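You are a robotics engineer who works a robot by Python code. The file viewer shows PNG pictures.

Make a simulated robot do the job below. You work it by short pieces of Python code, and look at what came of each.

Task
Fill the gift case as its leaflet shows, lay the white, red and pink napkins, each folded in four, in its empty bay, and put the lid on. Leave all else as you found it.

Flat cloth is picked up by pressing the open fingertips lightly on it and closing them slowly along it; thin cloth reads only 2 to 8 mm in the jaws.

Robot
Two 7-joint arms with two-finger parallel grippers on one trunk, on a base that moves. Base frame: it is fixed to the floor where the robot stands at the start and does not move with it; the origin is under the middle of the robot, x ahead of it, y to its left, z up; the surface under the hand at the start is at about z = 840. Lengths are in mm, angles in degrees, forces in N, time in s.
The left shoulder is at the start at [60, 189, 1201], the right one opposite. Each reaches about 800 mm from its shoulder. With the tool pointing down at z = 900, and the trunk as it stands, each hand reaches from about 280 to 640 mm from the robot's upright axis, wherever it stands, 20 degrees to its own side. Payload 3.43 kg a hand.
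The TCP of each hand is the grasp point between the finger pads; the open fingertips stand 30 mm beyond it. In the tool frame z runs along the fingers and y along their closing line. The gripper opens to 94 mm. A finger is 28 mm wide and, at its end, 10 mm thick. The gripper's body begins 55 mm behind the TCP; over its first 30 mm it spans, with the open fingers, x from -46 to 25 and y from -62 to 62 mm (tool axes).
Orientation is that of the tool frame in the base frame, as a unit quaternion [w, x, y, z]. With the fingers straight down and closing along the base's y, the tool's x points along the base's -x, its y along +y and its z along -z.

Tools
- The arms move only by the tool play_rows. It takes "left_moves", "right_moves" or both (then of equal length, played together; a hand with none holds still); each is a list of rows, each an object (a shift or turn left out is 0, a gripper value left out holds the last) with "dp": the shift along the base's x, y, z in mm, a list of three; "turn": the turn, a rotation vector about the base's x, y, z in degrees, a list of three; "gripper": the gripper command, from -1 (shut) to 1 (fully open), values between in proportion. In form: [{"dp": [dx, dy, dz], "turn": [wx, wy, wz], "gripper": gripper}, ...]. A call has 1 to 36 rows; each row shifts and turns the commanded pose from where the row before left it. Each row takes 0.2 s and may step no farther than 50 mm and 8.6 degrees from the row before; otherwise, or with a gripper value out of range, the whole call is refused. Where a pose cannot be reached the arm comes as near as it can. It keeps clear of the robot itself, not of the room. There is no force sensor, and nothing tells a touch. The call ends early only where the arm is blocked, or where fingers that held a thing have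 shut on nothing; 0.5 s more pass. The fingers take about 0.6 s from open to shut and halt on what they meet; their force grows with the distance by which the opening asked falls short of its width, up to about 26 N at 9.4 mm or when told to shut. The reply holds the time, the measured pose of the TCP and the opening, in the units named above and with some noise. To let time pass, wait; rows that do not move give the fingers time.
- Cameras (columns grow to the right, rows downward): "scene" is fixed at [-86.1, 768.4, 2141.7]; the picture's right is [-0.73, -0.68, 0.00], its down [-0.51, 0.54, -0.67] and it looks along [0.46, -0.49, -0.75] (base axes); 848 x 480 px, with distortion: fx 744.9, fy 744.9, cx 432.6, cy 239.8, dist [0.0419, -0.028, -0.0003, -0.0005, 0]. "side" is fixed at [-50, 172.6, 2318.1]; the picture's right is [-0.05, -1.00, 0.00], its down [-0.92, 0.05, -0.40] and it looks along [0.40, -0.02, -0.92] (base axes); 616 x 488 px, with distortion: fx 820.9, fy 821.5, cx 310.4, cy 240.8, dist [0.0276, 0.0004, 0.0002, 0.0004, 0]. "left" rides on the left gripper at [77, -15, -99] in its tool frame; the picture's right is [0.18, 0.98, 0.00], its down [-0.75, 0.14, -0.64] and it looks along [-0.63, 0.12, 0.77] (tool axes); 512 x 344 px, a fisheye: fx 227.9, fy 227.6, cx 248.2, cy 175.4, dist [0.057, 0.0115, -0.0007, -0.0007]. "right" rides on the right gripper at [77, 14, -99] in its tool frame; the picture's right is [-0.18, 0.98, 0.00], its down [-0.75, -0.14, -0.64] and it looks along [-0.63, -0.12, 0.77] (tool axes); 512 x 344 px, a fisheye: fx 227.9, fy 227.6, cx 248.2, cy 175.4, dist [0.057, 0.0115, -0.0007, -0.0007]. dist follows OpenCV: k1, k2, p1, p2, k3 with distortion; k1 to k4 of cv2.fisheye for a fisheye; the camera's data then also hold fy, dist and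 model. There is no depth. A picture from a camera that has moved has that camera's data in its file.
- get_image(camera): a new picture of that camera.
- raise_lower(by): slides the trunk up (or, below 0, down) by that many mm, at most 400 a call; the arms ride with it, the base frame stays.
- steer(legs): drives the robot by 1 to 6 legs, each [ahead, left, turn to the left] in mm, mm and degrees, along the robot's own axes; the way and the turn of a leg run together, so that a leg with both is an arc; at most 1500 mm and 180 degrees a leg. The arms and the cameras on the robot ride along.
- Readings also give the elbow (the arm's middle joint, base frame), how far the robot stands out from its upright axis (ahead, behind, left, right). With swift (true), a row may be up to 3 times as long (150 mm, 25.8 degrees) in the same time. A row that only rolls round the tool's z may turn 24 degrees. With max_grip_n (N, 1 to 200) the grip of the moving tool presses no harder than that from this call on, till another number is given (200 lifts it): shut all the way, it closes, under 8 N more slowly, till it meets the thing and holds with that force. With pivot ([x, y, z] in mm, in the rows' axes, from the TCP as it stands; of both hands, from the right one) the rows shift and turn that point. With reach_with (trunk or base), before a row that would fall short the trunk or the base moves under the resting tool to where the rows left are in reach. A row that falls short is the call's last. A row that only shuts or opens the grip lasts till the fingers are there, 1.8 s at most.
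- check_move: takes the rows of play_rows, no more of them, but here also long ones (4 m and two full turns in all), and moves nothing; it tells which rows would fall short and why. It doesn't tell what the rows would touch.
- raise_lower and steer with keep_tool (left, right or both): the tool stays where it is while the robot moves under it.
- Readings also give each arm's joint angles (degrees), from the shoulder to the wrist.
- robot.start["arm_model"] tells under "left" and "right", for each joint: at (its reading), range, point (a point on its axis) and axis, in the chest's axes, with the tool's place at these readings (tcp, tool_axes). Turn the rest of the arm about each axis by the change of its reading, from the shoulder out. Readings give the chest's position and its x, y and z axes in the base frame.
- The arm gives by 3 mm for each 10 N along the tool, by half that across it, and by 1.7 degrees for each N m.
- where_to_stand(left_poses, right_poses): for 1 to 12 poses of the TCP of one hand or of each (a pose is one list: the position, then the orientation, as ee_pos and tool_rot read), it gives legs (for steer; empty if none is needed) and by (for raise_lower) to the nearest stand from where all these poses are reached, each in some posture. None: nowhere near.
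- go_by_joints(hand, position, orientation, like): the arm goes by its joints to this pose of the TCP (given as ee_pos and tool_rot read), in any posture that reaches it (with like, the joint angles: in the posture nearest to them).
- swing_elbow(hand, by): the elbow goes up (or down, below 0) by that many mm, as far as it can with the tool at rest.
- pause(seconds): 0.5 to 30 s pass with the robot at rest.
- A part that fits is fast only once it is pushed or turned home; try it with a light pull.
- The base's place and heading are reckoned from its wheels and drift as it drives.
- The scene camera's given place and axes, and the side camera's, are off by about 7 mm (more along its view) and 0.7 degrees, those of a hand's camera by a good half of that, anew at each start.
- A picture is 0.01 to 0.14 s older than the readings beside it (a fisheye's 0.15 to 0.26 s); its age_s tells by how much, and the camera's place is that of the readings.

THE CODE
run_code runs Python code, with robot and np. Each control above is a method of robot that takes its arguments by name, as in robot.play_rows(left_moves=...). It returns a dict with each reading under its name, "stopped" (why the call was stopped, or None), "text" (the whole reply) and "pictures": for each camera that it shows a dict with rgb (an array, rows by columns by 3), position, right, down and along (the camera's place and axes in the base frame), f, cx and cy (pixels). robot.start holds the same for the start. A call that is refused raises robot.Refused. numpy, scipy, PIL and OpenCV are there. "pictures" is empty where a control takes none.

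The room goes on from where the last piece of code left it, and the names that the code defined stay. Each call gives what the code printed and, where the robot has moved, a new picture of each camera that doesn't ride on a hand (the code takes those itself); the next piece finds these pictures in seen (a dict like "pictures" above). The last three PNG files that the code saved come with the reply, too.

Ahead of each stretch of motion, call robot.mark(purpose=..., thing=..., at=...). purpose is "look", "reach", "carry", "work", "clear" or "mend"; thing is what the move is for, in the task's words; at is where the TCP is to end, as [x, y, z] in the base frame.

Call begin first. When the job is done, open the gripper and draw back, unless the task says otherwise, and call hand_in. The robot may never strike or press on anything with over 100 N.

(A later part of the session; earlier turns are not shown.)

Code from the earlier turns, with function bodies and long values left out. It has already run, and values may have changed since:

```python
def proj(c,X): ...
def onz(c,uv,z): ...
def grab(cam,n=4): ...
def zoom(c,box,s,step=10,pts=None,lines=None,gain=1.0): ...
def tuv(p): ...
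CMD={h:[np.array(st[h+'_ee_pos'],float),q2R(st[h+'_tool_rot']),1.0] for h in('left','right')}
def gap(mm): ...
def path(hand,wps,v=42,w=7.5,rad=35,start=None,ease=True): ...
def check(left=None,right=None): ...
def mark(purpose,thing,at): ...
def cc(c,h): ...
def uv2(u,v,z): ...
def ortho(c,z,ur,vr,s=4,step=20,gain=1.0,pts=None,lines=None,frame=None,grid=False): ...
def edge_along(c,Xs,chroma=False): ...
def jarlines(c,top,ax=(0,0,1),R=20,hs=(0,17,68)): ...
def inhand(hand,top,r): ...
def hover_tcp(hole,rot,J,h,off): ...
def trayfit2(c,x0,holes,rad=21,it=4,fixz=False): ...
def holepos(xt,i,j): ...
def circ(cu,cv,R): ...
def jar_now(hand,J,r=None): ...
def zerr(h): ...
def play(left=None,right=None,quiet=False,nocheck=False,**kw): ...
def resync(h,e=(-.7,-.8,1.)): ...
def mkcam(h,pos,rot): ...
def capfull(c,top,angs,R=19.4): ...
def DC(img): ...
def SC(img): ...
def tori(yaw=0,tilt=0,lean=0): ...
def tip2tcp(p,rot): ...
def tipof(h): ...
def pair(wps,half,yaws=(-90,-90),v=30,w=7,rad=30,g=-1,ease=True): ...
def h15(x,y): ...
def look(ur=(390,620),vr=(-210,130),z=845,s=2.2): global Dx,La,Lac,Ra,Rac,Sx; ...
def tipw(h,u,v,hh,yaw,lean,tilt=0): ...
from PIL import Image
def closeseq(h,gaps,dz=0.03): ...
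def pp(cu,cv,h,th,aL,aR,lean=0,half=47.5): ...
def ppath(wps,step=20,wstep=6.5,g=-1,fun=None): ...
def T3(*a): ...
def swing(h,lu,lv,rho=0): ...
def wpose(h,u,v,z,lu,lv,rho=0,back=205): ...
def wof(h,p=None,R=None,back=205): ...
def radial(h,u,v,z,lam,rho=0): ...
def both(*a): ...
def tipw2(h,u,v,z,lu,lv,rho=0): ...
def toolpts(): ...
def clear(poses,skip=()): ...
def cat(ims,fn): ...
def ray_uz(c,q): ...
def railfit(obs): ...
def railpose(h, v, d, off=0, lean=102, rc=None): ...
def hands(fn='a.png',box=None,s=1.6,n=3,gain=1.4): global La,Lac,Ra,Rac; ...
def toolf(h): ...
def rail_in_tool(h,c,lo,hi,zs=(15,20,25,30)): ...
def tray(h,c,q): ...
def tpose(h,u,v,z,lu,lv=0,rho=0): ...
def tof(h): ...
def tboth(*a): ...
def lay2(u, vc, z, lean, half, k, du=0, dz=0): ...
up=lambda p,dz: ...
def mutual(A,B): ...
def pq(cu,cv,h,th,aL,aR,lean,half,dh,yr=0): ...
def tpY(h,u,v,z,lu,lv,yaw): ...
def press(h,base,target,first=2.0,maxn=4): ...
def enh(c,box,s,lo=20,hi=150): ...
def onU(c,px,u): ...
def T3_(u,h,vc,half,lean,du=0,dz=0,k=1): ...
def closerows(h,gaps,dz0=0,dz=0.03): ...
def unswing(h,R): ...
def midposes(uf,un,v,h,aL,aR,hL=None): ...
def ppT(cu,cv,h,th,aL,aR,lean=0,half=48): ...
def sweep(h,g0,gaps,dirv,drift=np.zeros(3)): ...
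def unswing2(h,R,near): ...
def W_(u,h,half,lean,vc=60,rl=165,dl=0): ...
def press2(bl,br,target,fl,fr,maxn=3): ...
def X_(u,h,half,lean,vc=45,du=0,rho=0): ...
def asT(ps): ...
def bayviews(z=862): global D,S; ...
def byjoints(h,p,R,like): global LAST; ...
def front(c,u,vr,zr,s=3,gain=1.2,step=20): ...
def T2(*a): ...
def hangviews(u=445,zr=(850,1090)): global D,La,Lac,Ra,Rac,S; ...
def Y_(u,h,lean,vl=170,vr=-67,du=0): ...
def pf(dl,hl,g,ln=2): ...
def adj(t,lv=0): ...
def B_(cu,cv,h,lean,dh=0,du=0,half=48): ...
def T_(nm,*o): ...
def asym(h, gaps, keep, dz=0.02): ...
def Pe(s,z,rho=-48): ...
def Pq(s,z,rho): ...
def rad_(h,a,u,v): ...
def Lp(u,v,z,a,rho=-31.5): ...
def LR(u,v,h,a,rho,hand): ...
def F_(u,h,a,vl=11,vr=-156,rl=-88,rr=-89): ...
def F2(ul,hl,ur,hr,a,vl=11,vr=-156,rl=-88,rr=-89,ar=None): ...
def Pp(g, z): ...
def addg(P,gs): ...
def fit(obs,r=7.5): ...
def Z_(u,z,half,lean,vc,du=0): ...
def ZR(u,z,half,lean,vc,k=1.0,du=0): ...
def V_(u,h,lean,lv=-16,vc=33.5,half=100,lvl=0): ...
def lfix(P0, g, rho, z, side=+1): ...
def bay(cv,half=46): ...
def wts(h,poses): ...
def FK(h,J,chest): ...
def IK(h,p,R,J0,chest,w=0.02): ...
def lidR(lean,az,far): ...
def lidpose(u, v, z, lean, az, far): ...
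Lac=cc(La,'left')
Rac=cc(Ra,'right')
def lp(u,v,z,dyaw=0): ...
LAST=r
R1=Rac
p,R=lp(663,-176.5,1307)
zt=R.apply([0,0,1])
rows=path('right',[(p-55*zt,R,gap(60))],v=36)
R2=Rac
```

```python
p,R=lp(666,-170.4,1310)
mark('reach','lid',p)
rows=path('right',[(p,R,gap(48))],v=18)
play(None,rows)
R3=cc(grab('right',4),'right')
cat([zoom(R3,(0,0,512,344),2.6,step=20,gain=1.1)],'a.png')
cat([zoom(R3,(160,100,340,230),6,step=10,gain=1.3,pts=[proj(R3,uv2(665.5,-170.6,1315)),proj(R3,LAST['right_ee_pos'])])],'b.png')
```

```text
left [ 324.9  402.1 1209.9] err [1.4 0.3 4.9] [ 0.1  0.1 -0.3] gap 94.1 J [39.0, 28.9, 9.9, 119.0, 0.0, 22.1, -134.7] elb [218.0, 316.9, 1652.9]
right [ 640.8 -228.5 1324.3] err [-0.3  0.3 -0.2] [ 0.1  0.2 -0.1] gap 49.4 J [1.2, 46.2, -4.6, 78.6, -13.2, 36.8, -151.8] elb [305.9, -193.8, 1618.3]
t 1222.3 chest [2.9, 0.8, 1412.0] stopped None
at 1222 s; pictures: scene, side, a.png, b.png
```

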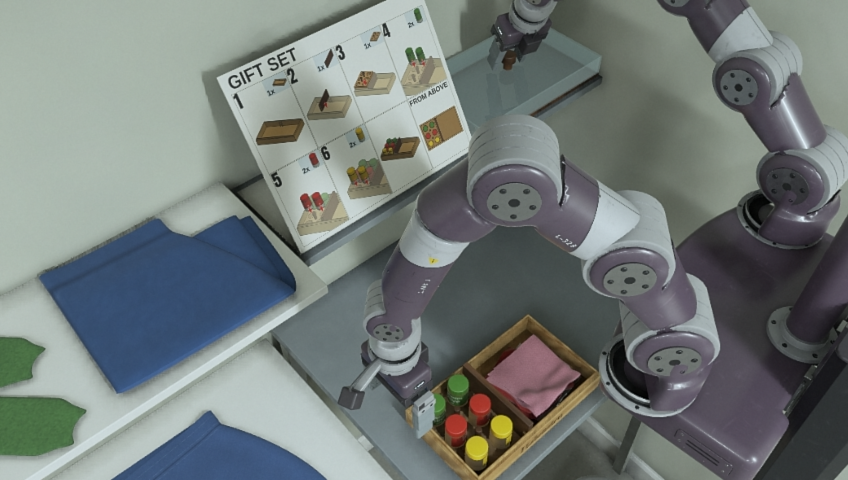

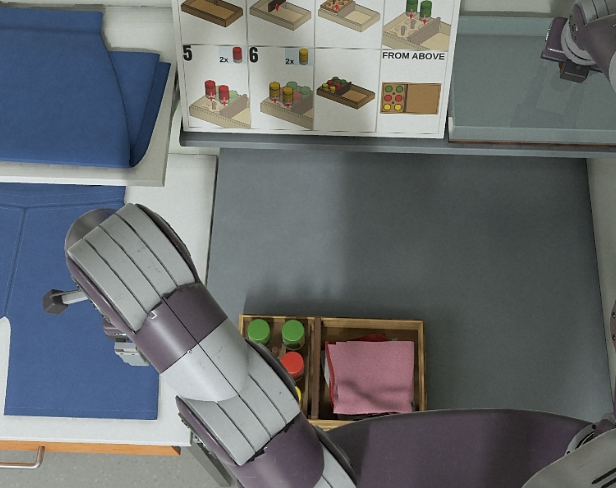

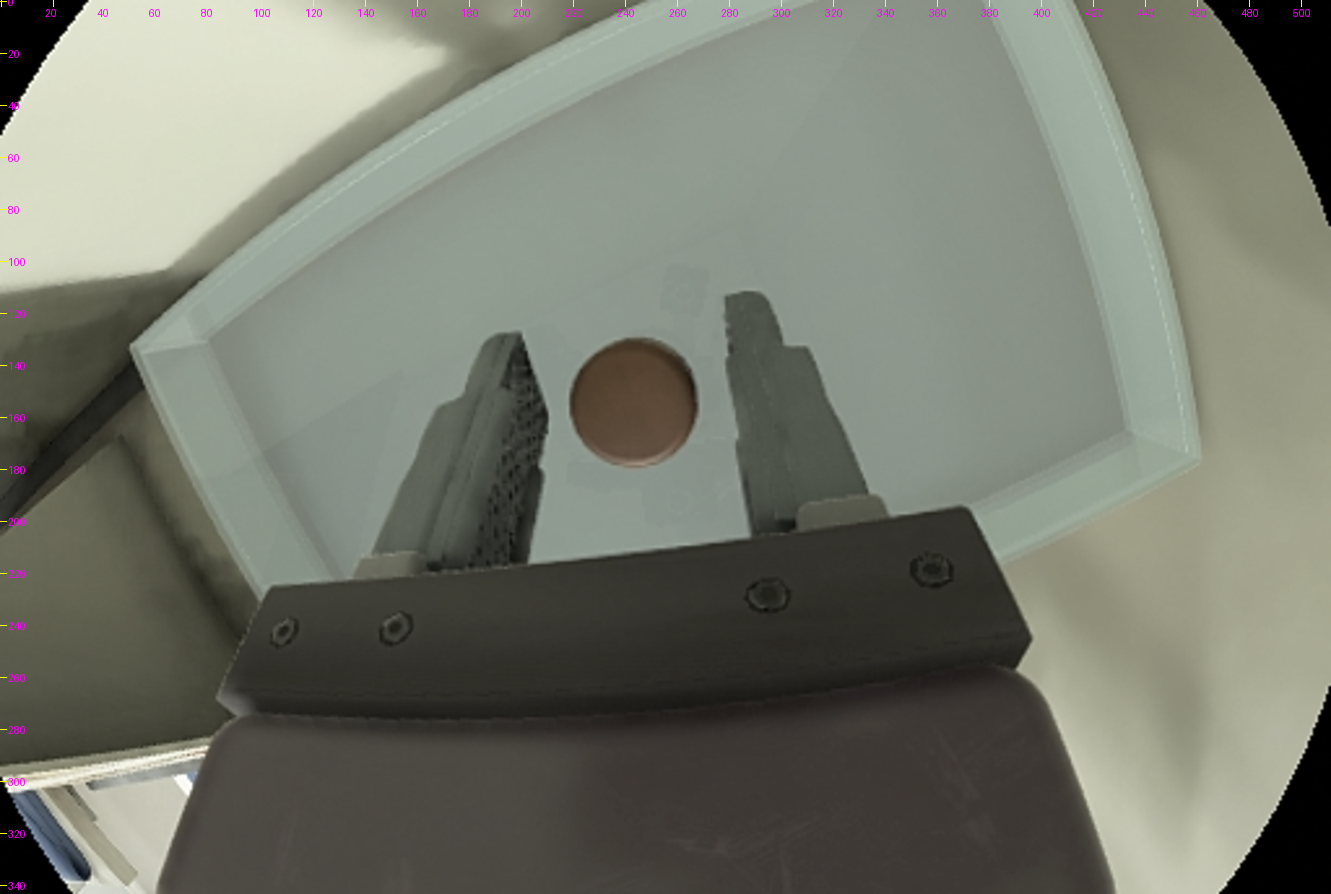

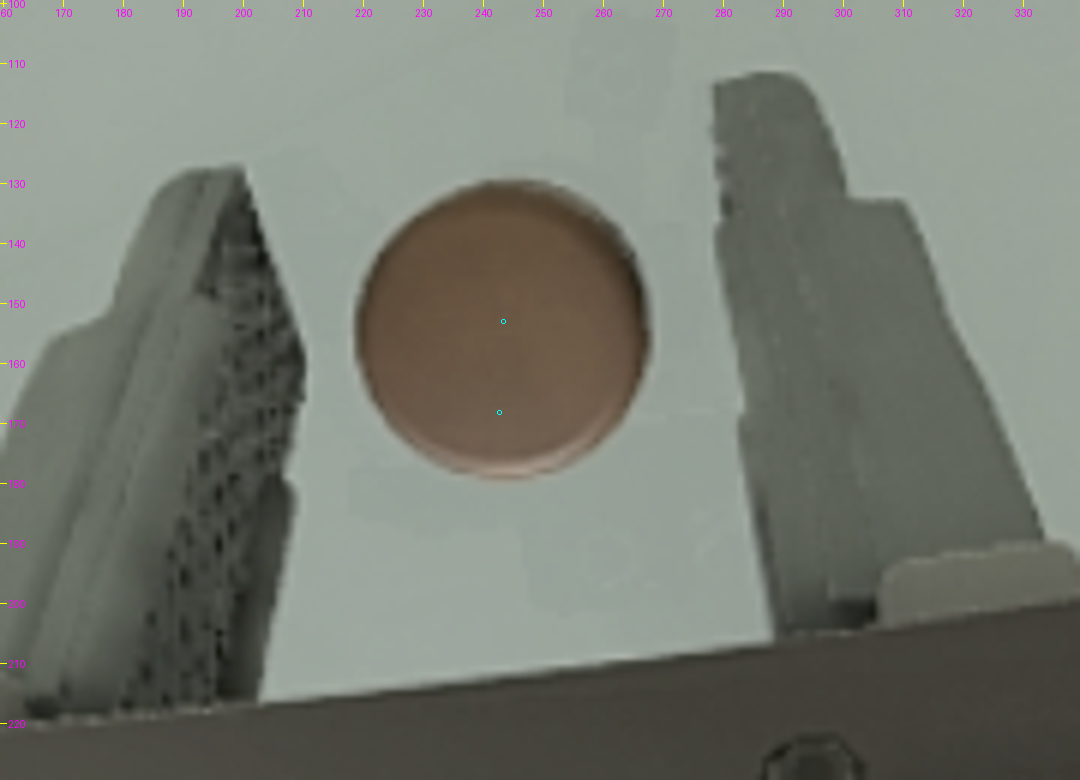

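```python
X=T_('knob',(R2,(234.7,112.8)),(R3,(243.2,154.3)))
for z in (1318,1315,1312,1308): print(z,tuv(onz(R3,(243.2,154.3),z)), np.linalg.norm(onz(R3,(218.5,154.3),z)-onz(R3,(267.9,154.3),z)))
p,R,_=CMD['right']; print('in tool',R.inv().apply(X-np.array(LAST['right_ee_pos'])))
cat([ortho(R3,1284,(540,790),(-360,20),s=3,gain=1.1),],'a.png')
T_('farleft top',(R2,(72,107.5)),(R3,(49.5,132.8)))
T_('nearright top',(R2,(427.5,139.5)),(R3,(461,176.3)))
```

```text
knob [ 665.3 -170.9 1318.5] [0.1 0.1]
1318 [ 665.3 -170.7 1318. ] 28.336857629057146
1315 [ 664.9 -170.2 1315. ] 29.006181882394195
1312 [ 664.5 -169.7 1312. ] 29.675506135731332
1308 [ 664. -169. 1308.] 30.567938473514115
in tool [3.5 0.9 8.1]
farleft top [ 762.2   -1.2 1283.1] [0.9 0.9]
nearright top [ 570.1 -335.3 1284.7] [1.6 1.6]
at 1222 s; pictures: a.png
```

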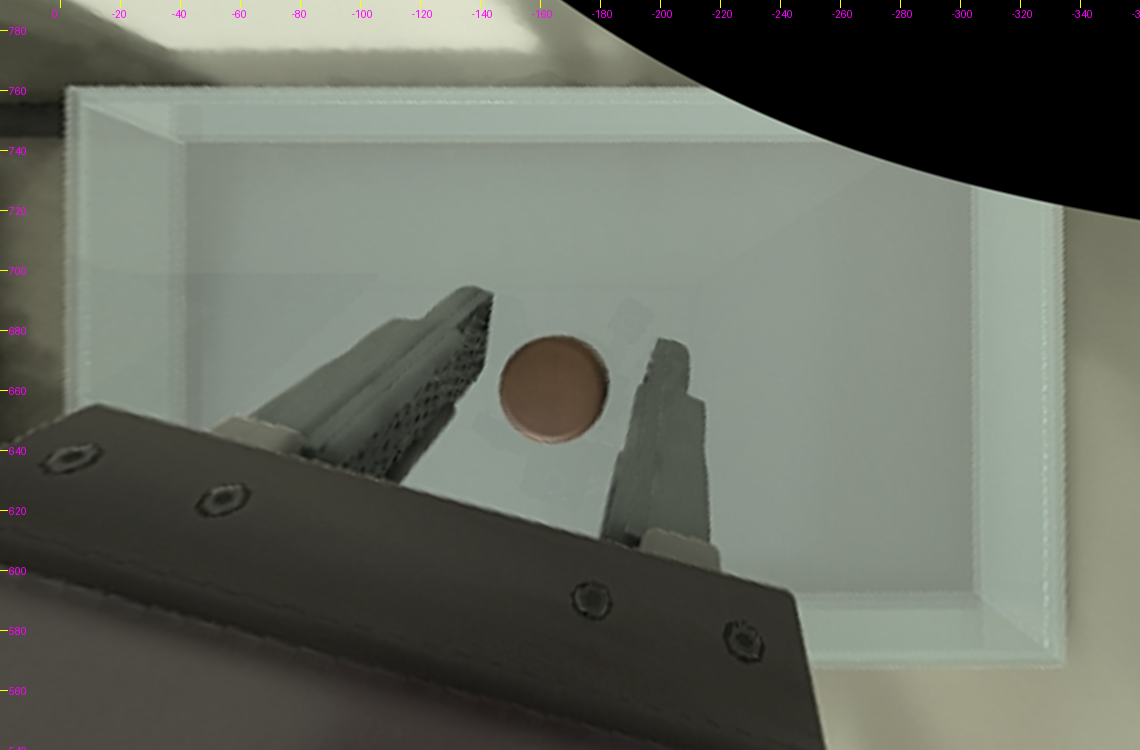

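```python
p,R,_=CMD['right']
play(None,[(p,R,gap(34)),(p,R,gap(24)),(p,R,-1),(p,R,-1)],max_grip_n=200)
R4=cc(grab('right',4),'right')
cat([ortho(R4,1284,(540,790),(-360,20),s=3,gain=1.1),],'a.png')
```

```text
left [ 324.9  402.1 1209.8] err [1.4 0.3 4.8] [ 0.1  0.1 -0.3] gap 94.1 J [39.0, 28.9, 9.9, 119.0, 0.0, 22.1, -134.6] elb [218.0, 316.9, 1652.9]
right [ 641.2 -228.4 1324.3] err [ 0.1  0.4 -0.2] [-0.   0.3 -0.1] gap 29.1 J [1.2, 46.4, -4.6, 78.3, -13.2, 37.2, -151.9] elb [305.9, -193.9, 1616.8]
t 1223.9 chest [2.9, 0.8, 1412.0] stopped None
at 1224 s; pictures: scene, side, a.png
```

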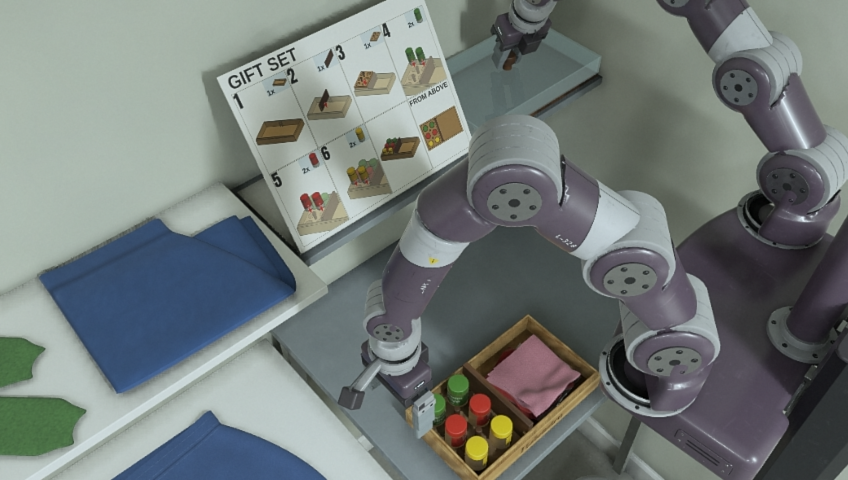

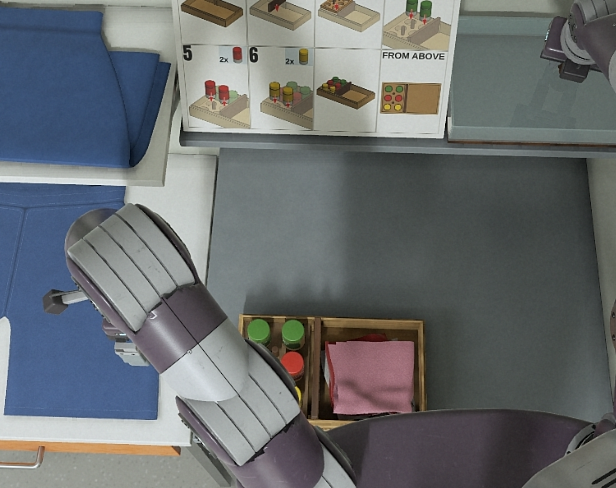

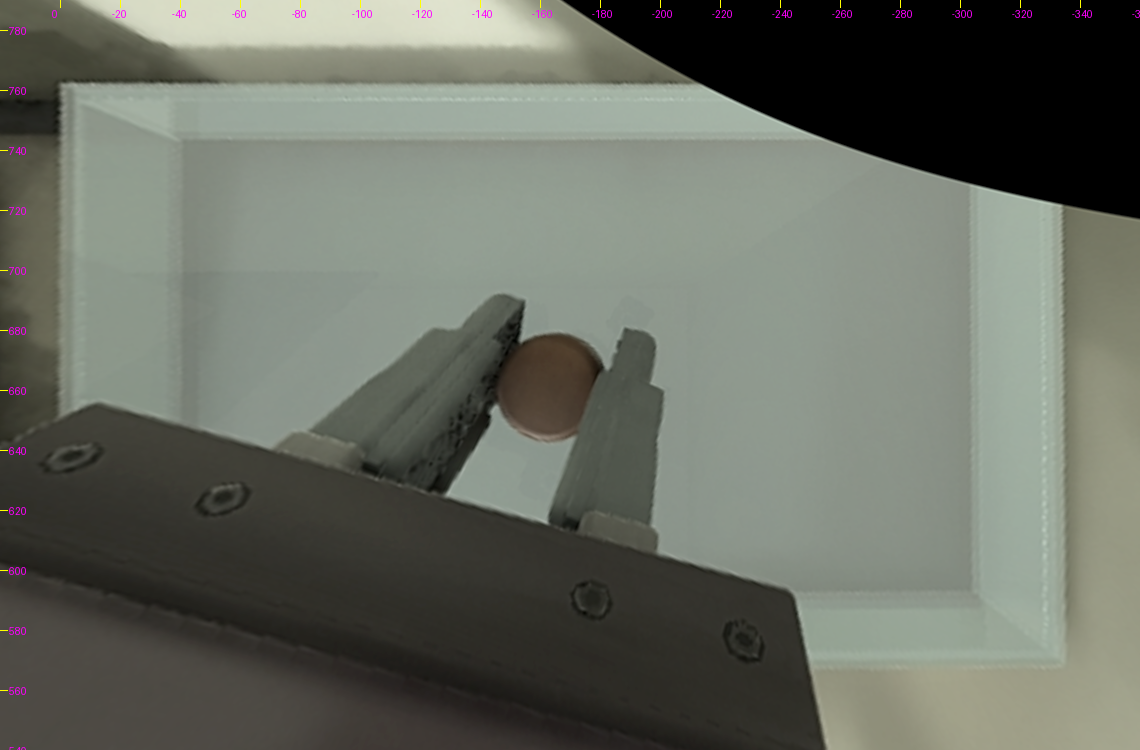

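```python
mark('carry','lid',lp(307,159,951)[0])
rows=path('right',[lp(665,-170.4,1326),lp(640,-170.2,1330)],v=9,rad=8)
play(None,rows)
R5=cc(grab('right',4),'right')
cat([ortho(R5,1304,(510,760),(-360,20),s=3,gain=1.1),],'a.png')
cat([zoom(R5,(0,0,512,344),2.6,step=20,gain=1.1)],'b.png')
```

```text
left [ 324.9  401.8 1210. ] err [ 1.4 -0.   5. ] [ 0.1  0.1 -0.3] gap 94.1 J [39.0, 28.9, 9.8, 119.0, 0.0, 22.2, -134.6] elb [218.0, 316.9, 1652.9]
right [ 615.4 -226.2 1344.7] err [0.2 0.  0.2] [ 0.   0.5 -0.1] gap 29.1 J [0.9, 39.7, -3.6, 85.1, -13.7, 36.2, -151.1] elb [283.0, -193.1, 1642.0]
t 1225.4 chest [3.0, 0.5, 1412.0] stopped None
at 1225 s; pictures: scene, side, a.png, b.png
```

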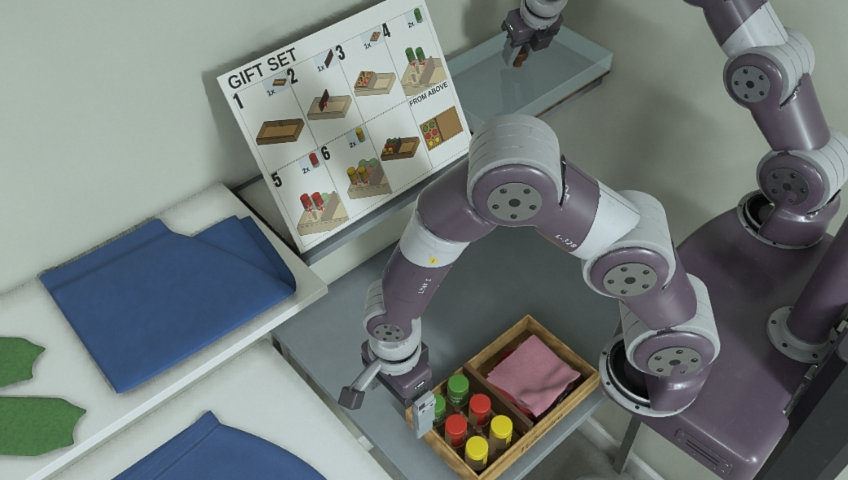

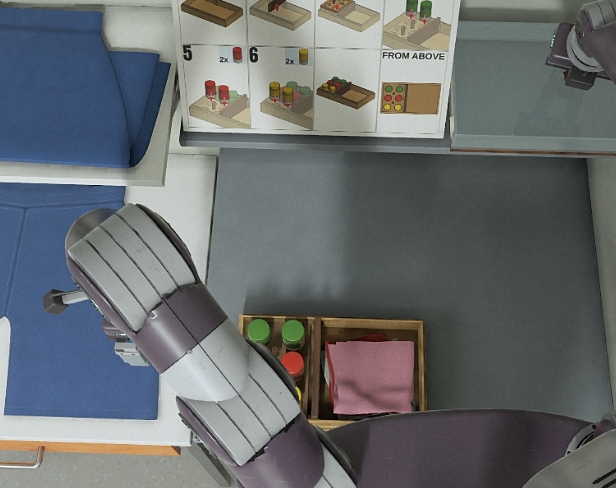

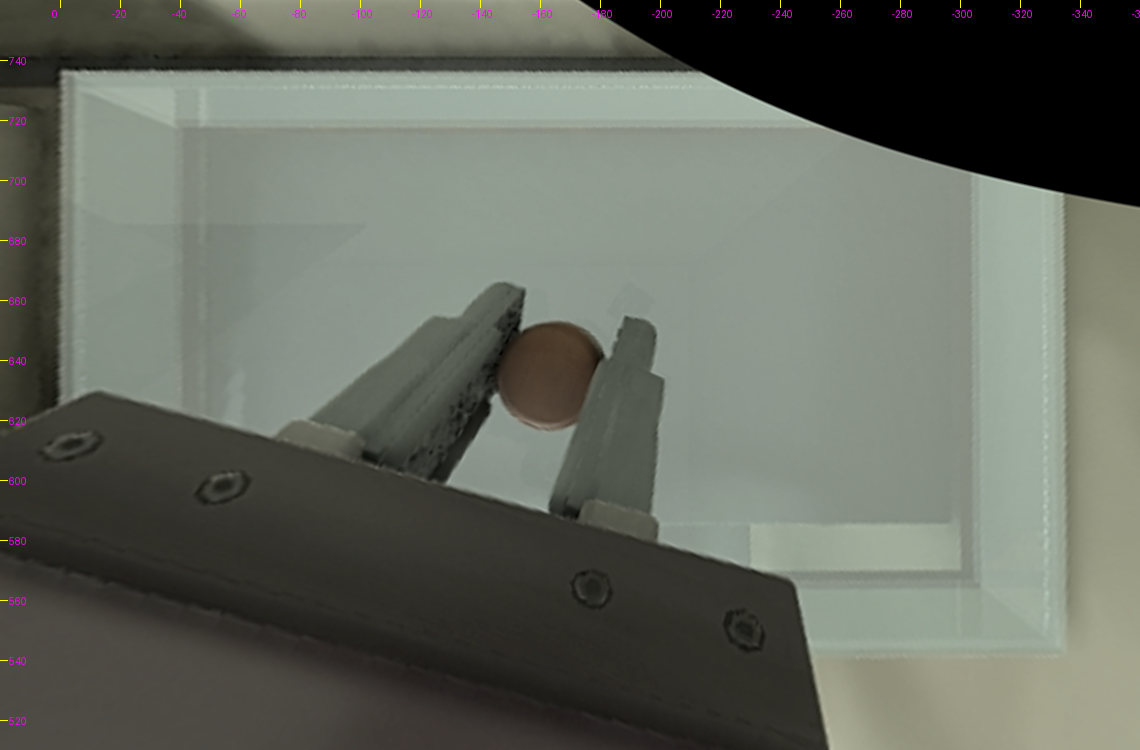

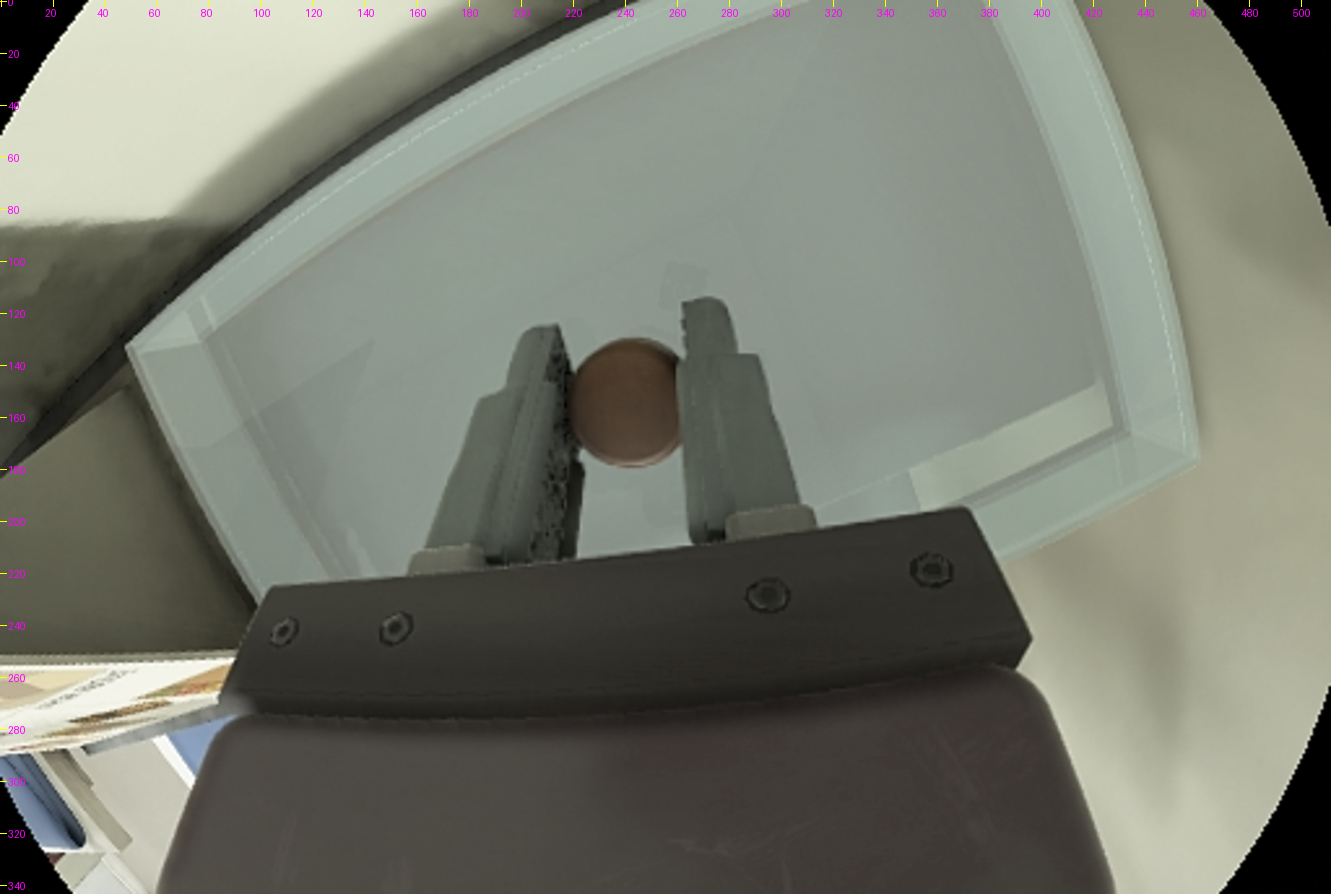

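```python
r1=path('right',[lp(560,-170,1332),lp(470,-170,1332)],v=20,rad=20,ease=False)
r2=path('right',[lp(410,-168,1330),lp(390,-60,1200),lp(345,80,1075),lp(304,162,1008)],v=30,rad=35,start=list(r1[-1]))
r2=path('right',[lp(410,-168,1330),lp(390,-60,1200),lp(345,80,1075),lp(304,162,1008)],v=30,rad=35,start=list(r1[-1]))
allr=r1+r2
print(len(r1),len(r2)); print(check(None,allr))
for p,R,g in allr: print(np.round(tuv(p+16*R.apply([0,0,1]))),end=' ')
```

```text
9 19
every row is in reach
[ 621. -170. 1330.] [ 602. -170. 1331.] [ 583. -170. 1331.] [ 564. -170. 1332.] [ 546. -170. 1332.] [ 527. -170. 1332.] [ 508. -170. 1332.] [ 489. -170. 1332.] [ 470. -170. 1332.] [ 454. -169. 1331.] [ 426. -167. 1329.] [ 410. -157. 1317.] [ 405. -139. 1295.] [ 401. -120. 1272.] [ 398. -101. 1249.] [ 394.  -82. 1227.] [ 390.  -63. 1205.] [ 384.  -42. 1184.] [ 377.  -20. 1165.] [ 370.    1. 1145.] [ 363.   23. 1126.] [ 356.   44. 1107.] [ 349.   66. 1088.] [ 341.   88. 1069.] [ 330.  109. 1051.] [ 320.  131. 1034.] [ 309.  152. 1016.] [ 304.  162. 1008.] def IK(h,p,R,J0,chest,w=0.02):
    rg=np.array(am[h]['range']); J0=np.clip(J0,rg[:,0]+1,rg[:,1]-1); mid=rg.mean(1); hw=(rg[:,1]-rg[:,0])/2
at 1225 s; pictures: scene, side
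```

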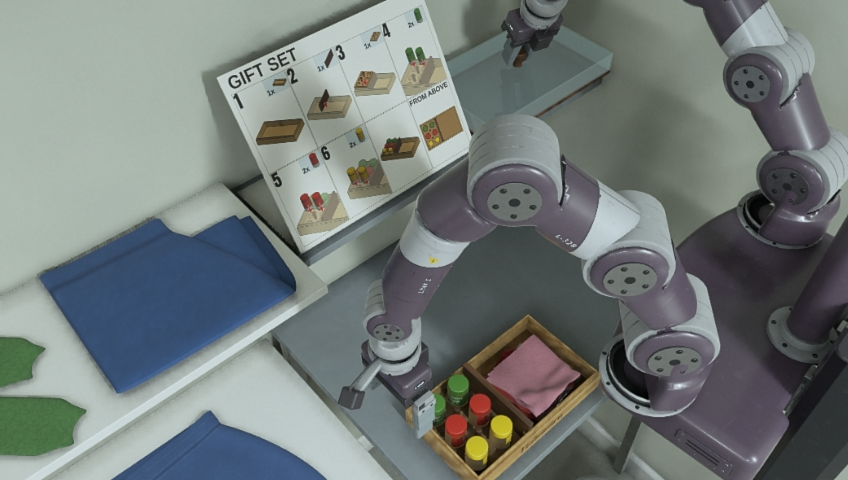

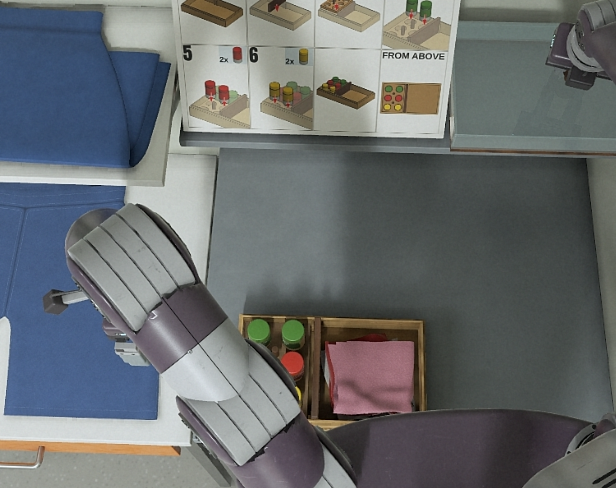

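```python
L0=cc(grab('left',8),'left'); S0=SC(grab('scene',8)); D0=DC(grab('side',8))
cur=CMD['right']
r0=[(lp(630,-170.1,1330.5)[0],cur[1],-1)]
rows=r0+path('right',[lp(470,-170,1332)],v=21,ease=False,start=list(r0[0]))+r2
play(None,rows)
hands('a.png'); R6=Rac; L6=Lac
```

```text
left [ 325.1  402.  1209.6] err [1.6 0.2 4.6] [ 0.1  0.1 -0.3] gap 94.1 J [38.6, 28.9, 9.9, 119.0, -0.2, 22.2, -134.1] elb [219.0, 315.8, 1652.9]
right [ 311.   136.4 1022.1] err [-0.3  0.8 -0.4] [ 0.1  0.1 -0.1] gap 29.1 J [-64.5, 48.1, 54.0, 57.9, -56.9, 30.1, -42.6] elb [175.1, 51.0, 1451.0]
t 1231.6 chest [1.8, 2.5, 1411.9] stopped None
at 1232 s; pictures: scene, side, a.png
```

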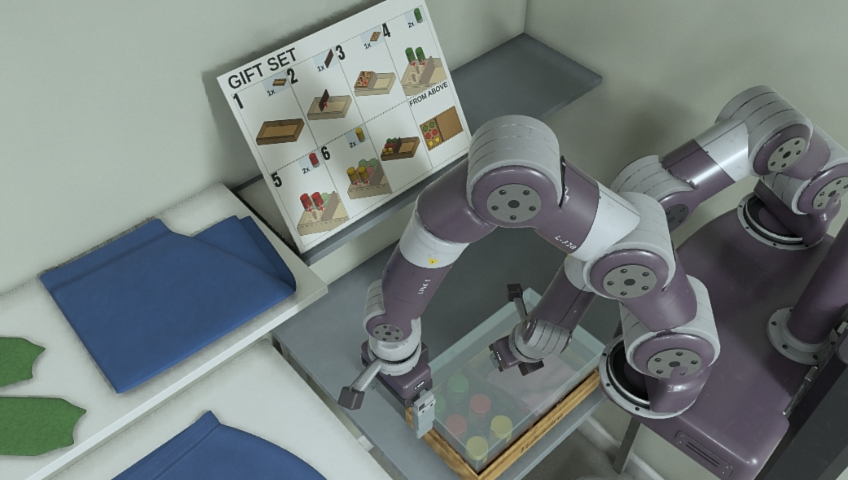

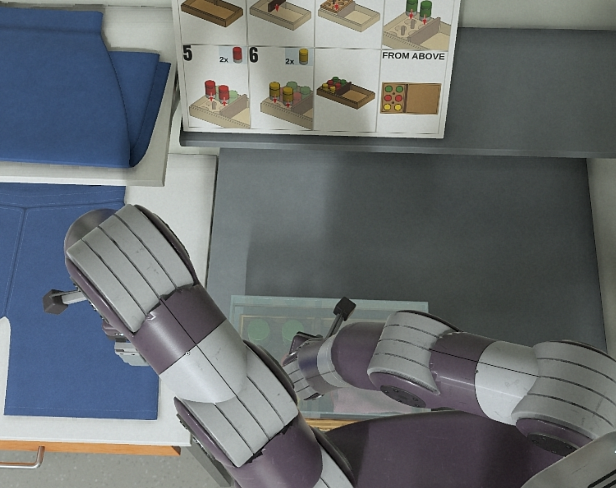

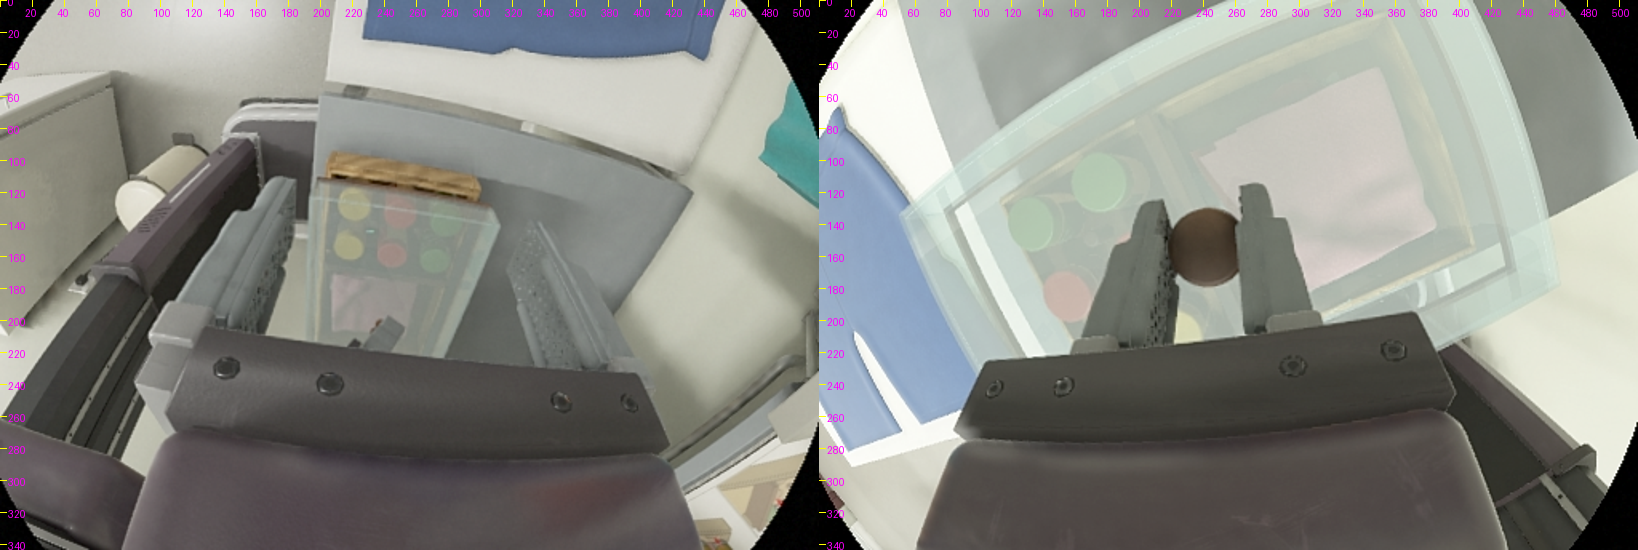

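```python
R6=cc(grab('right',10),'right'); L6=cc(grab('left',10),'left'); S6=SC(grab('scene',10)); D6=DC(grab('side',10))
def con(im,lo=1,hi=99):
    a=np.array(im).astype(float); m=a.sum(2)>200
    l,h=np.percentile(a[m],lo),np.percentile(a[m],hi); return Image.fromarray(np.clip((a-l)/(h-l)*255,0,255).astype('uint8'))
def con2(c,l,h):
    d=dict(c); d['rgb']=np.clip((c['rgb'].astype(float)-l)/(h-l)*255,0,255).astype('uint8'); return d
cat([ortho(con2(R6,130,215),893,(180,440),(-40,360),s=3.3)],'a.png')
cat([ortho(con2(R6,130,230),941,(180,440),(-40,360),s=3.3)],'b.png')
cat([zoom(S6,(390,270,630,480),5,step=10,gain=1.3)],'c.png')
```

```text
at 1232 s; pictures: a.png, b.png, c.png
```

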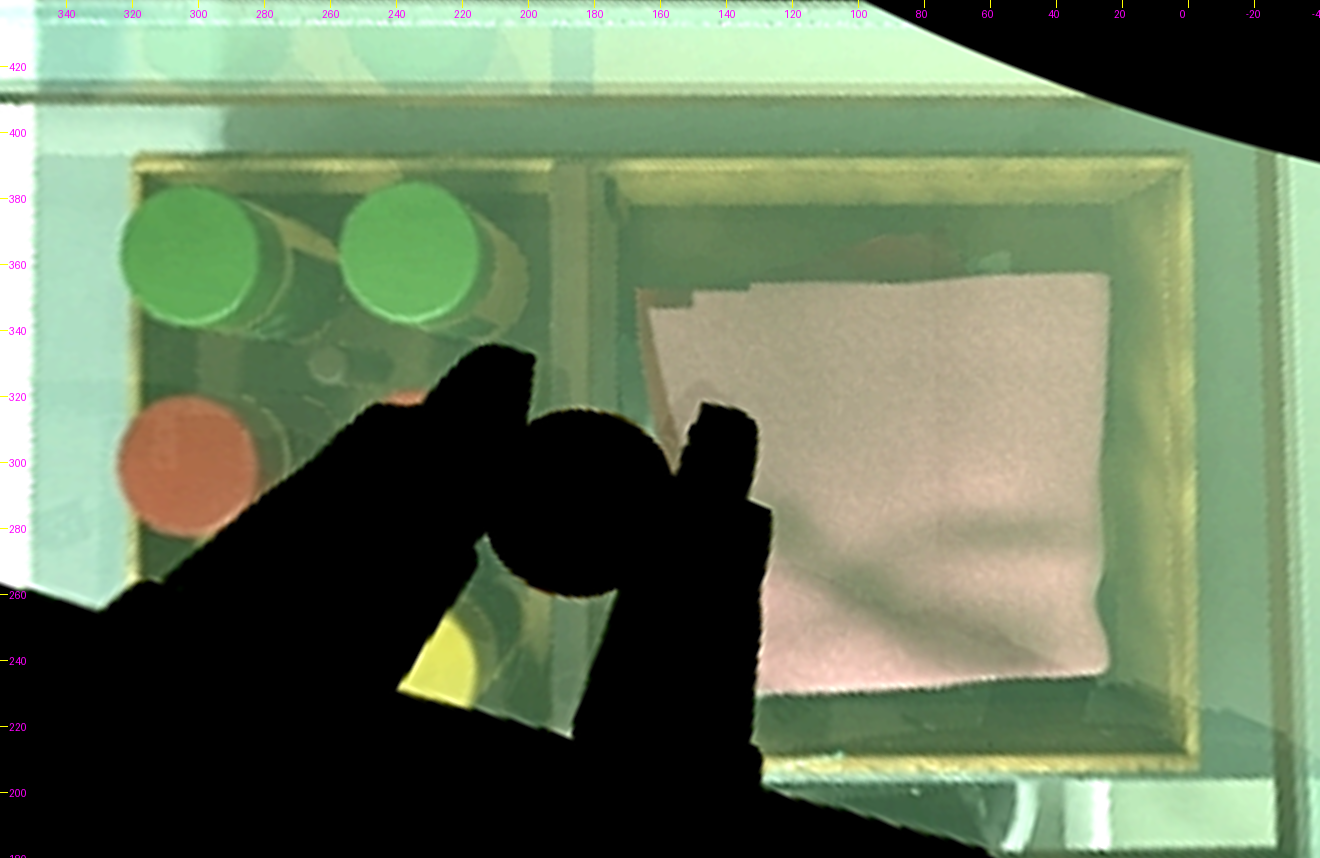

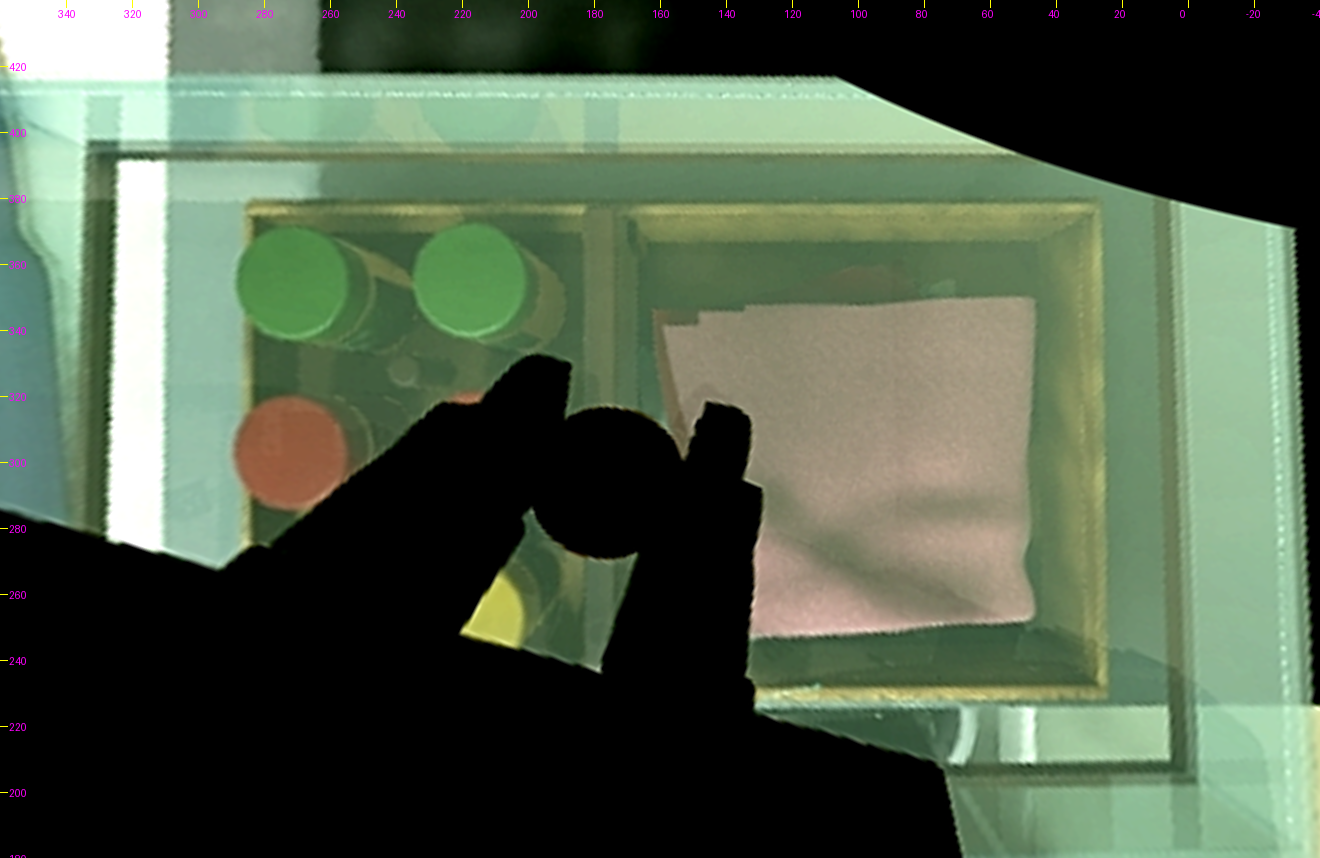

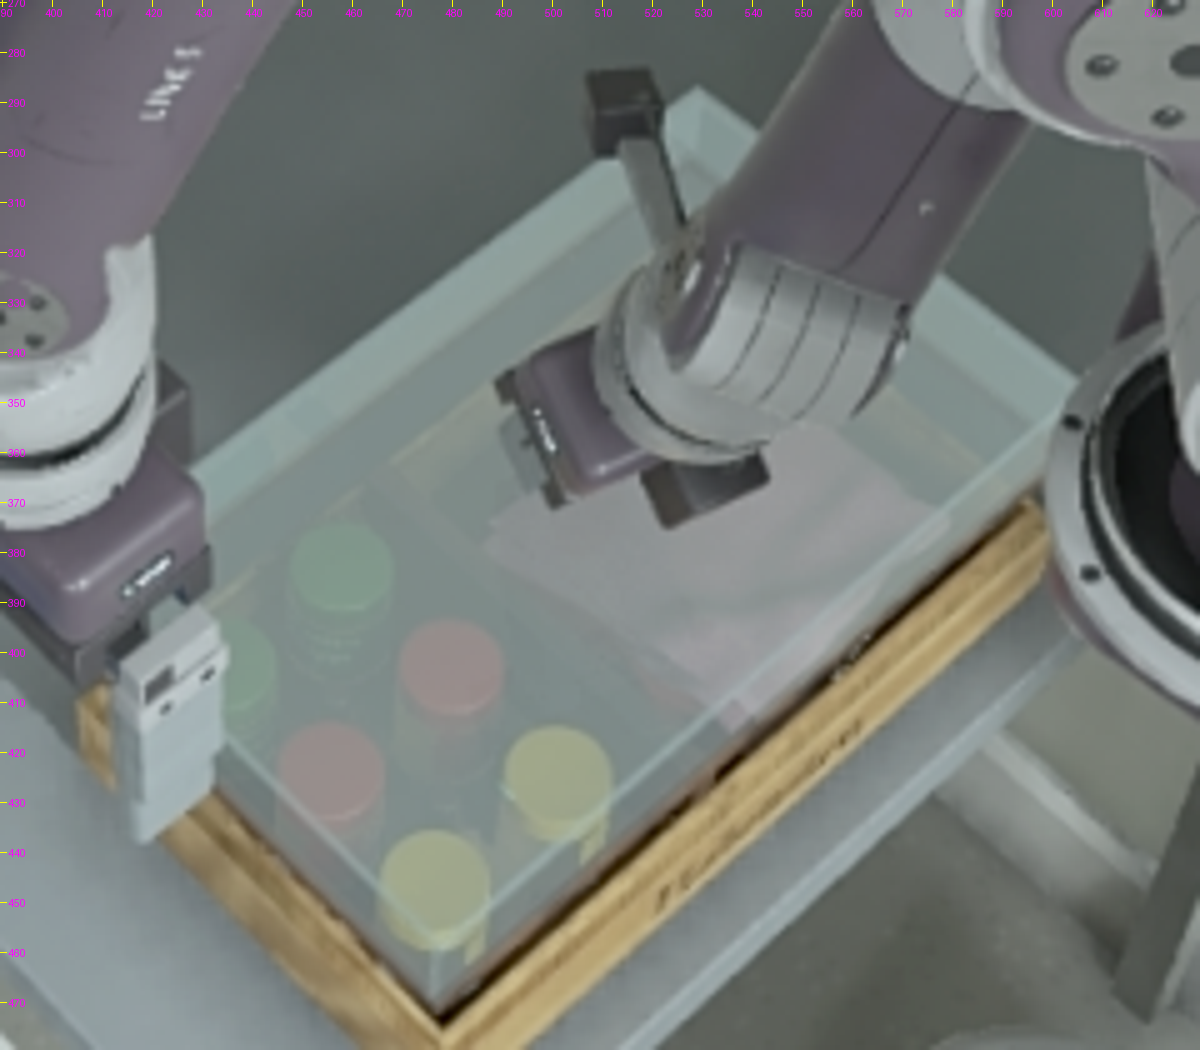

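```python
cat([zoom(L6,(180,80,330,230),7,step=10,gain=1.1)],'a.png')
cat([zoom(D6,(220,285,440,440),5.5,step=10,gain=1.2)],'b.png')
cat([zoom(S0,(390,300,630,480),5.5,step=10,gain=1.2)],'c.png')
print(tuv(R6['position']),tuv(L6['position']))
```

```text
[ 319.6  140.8 1143. ] [ 267.7  505.7 1305.7]
at 1232 s; pictures: a.png, b.png, c.png
```

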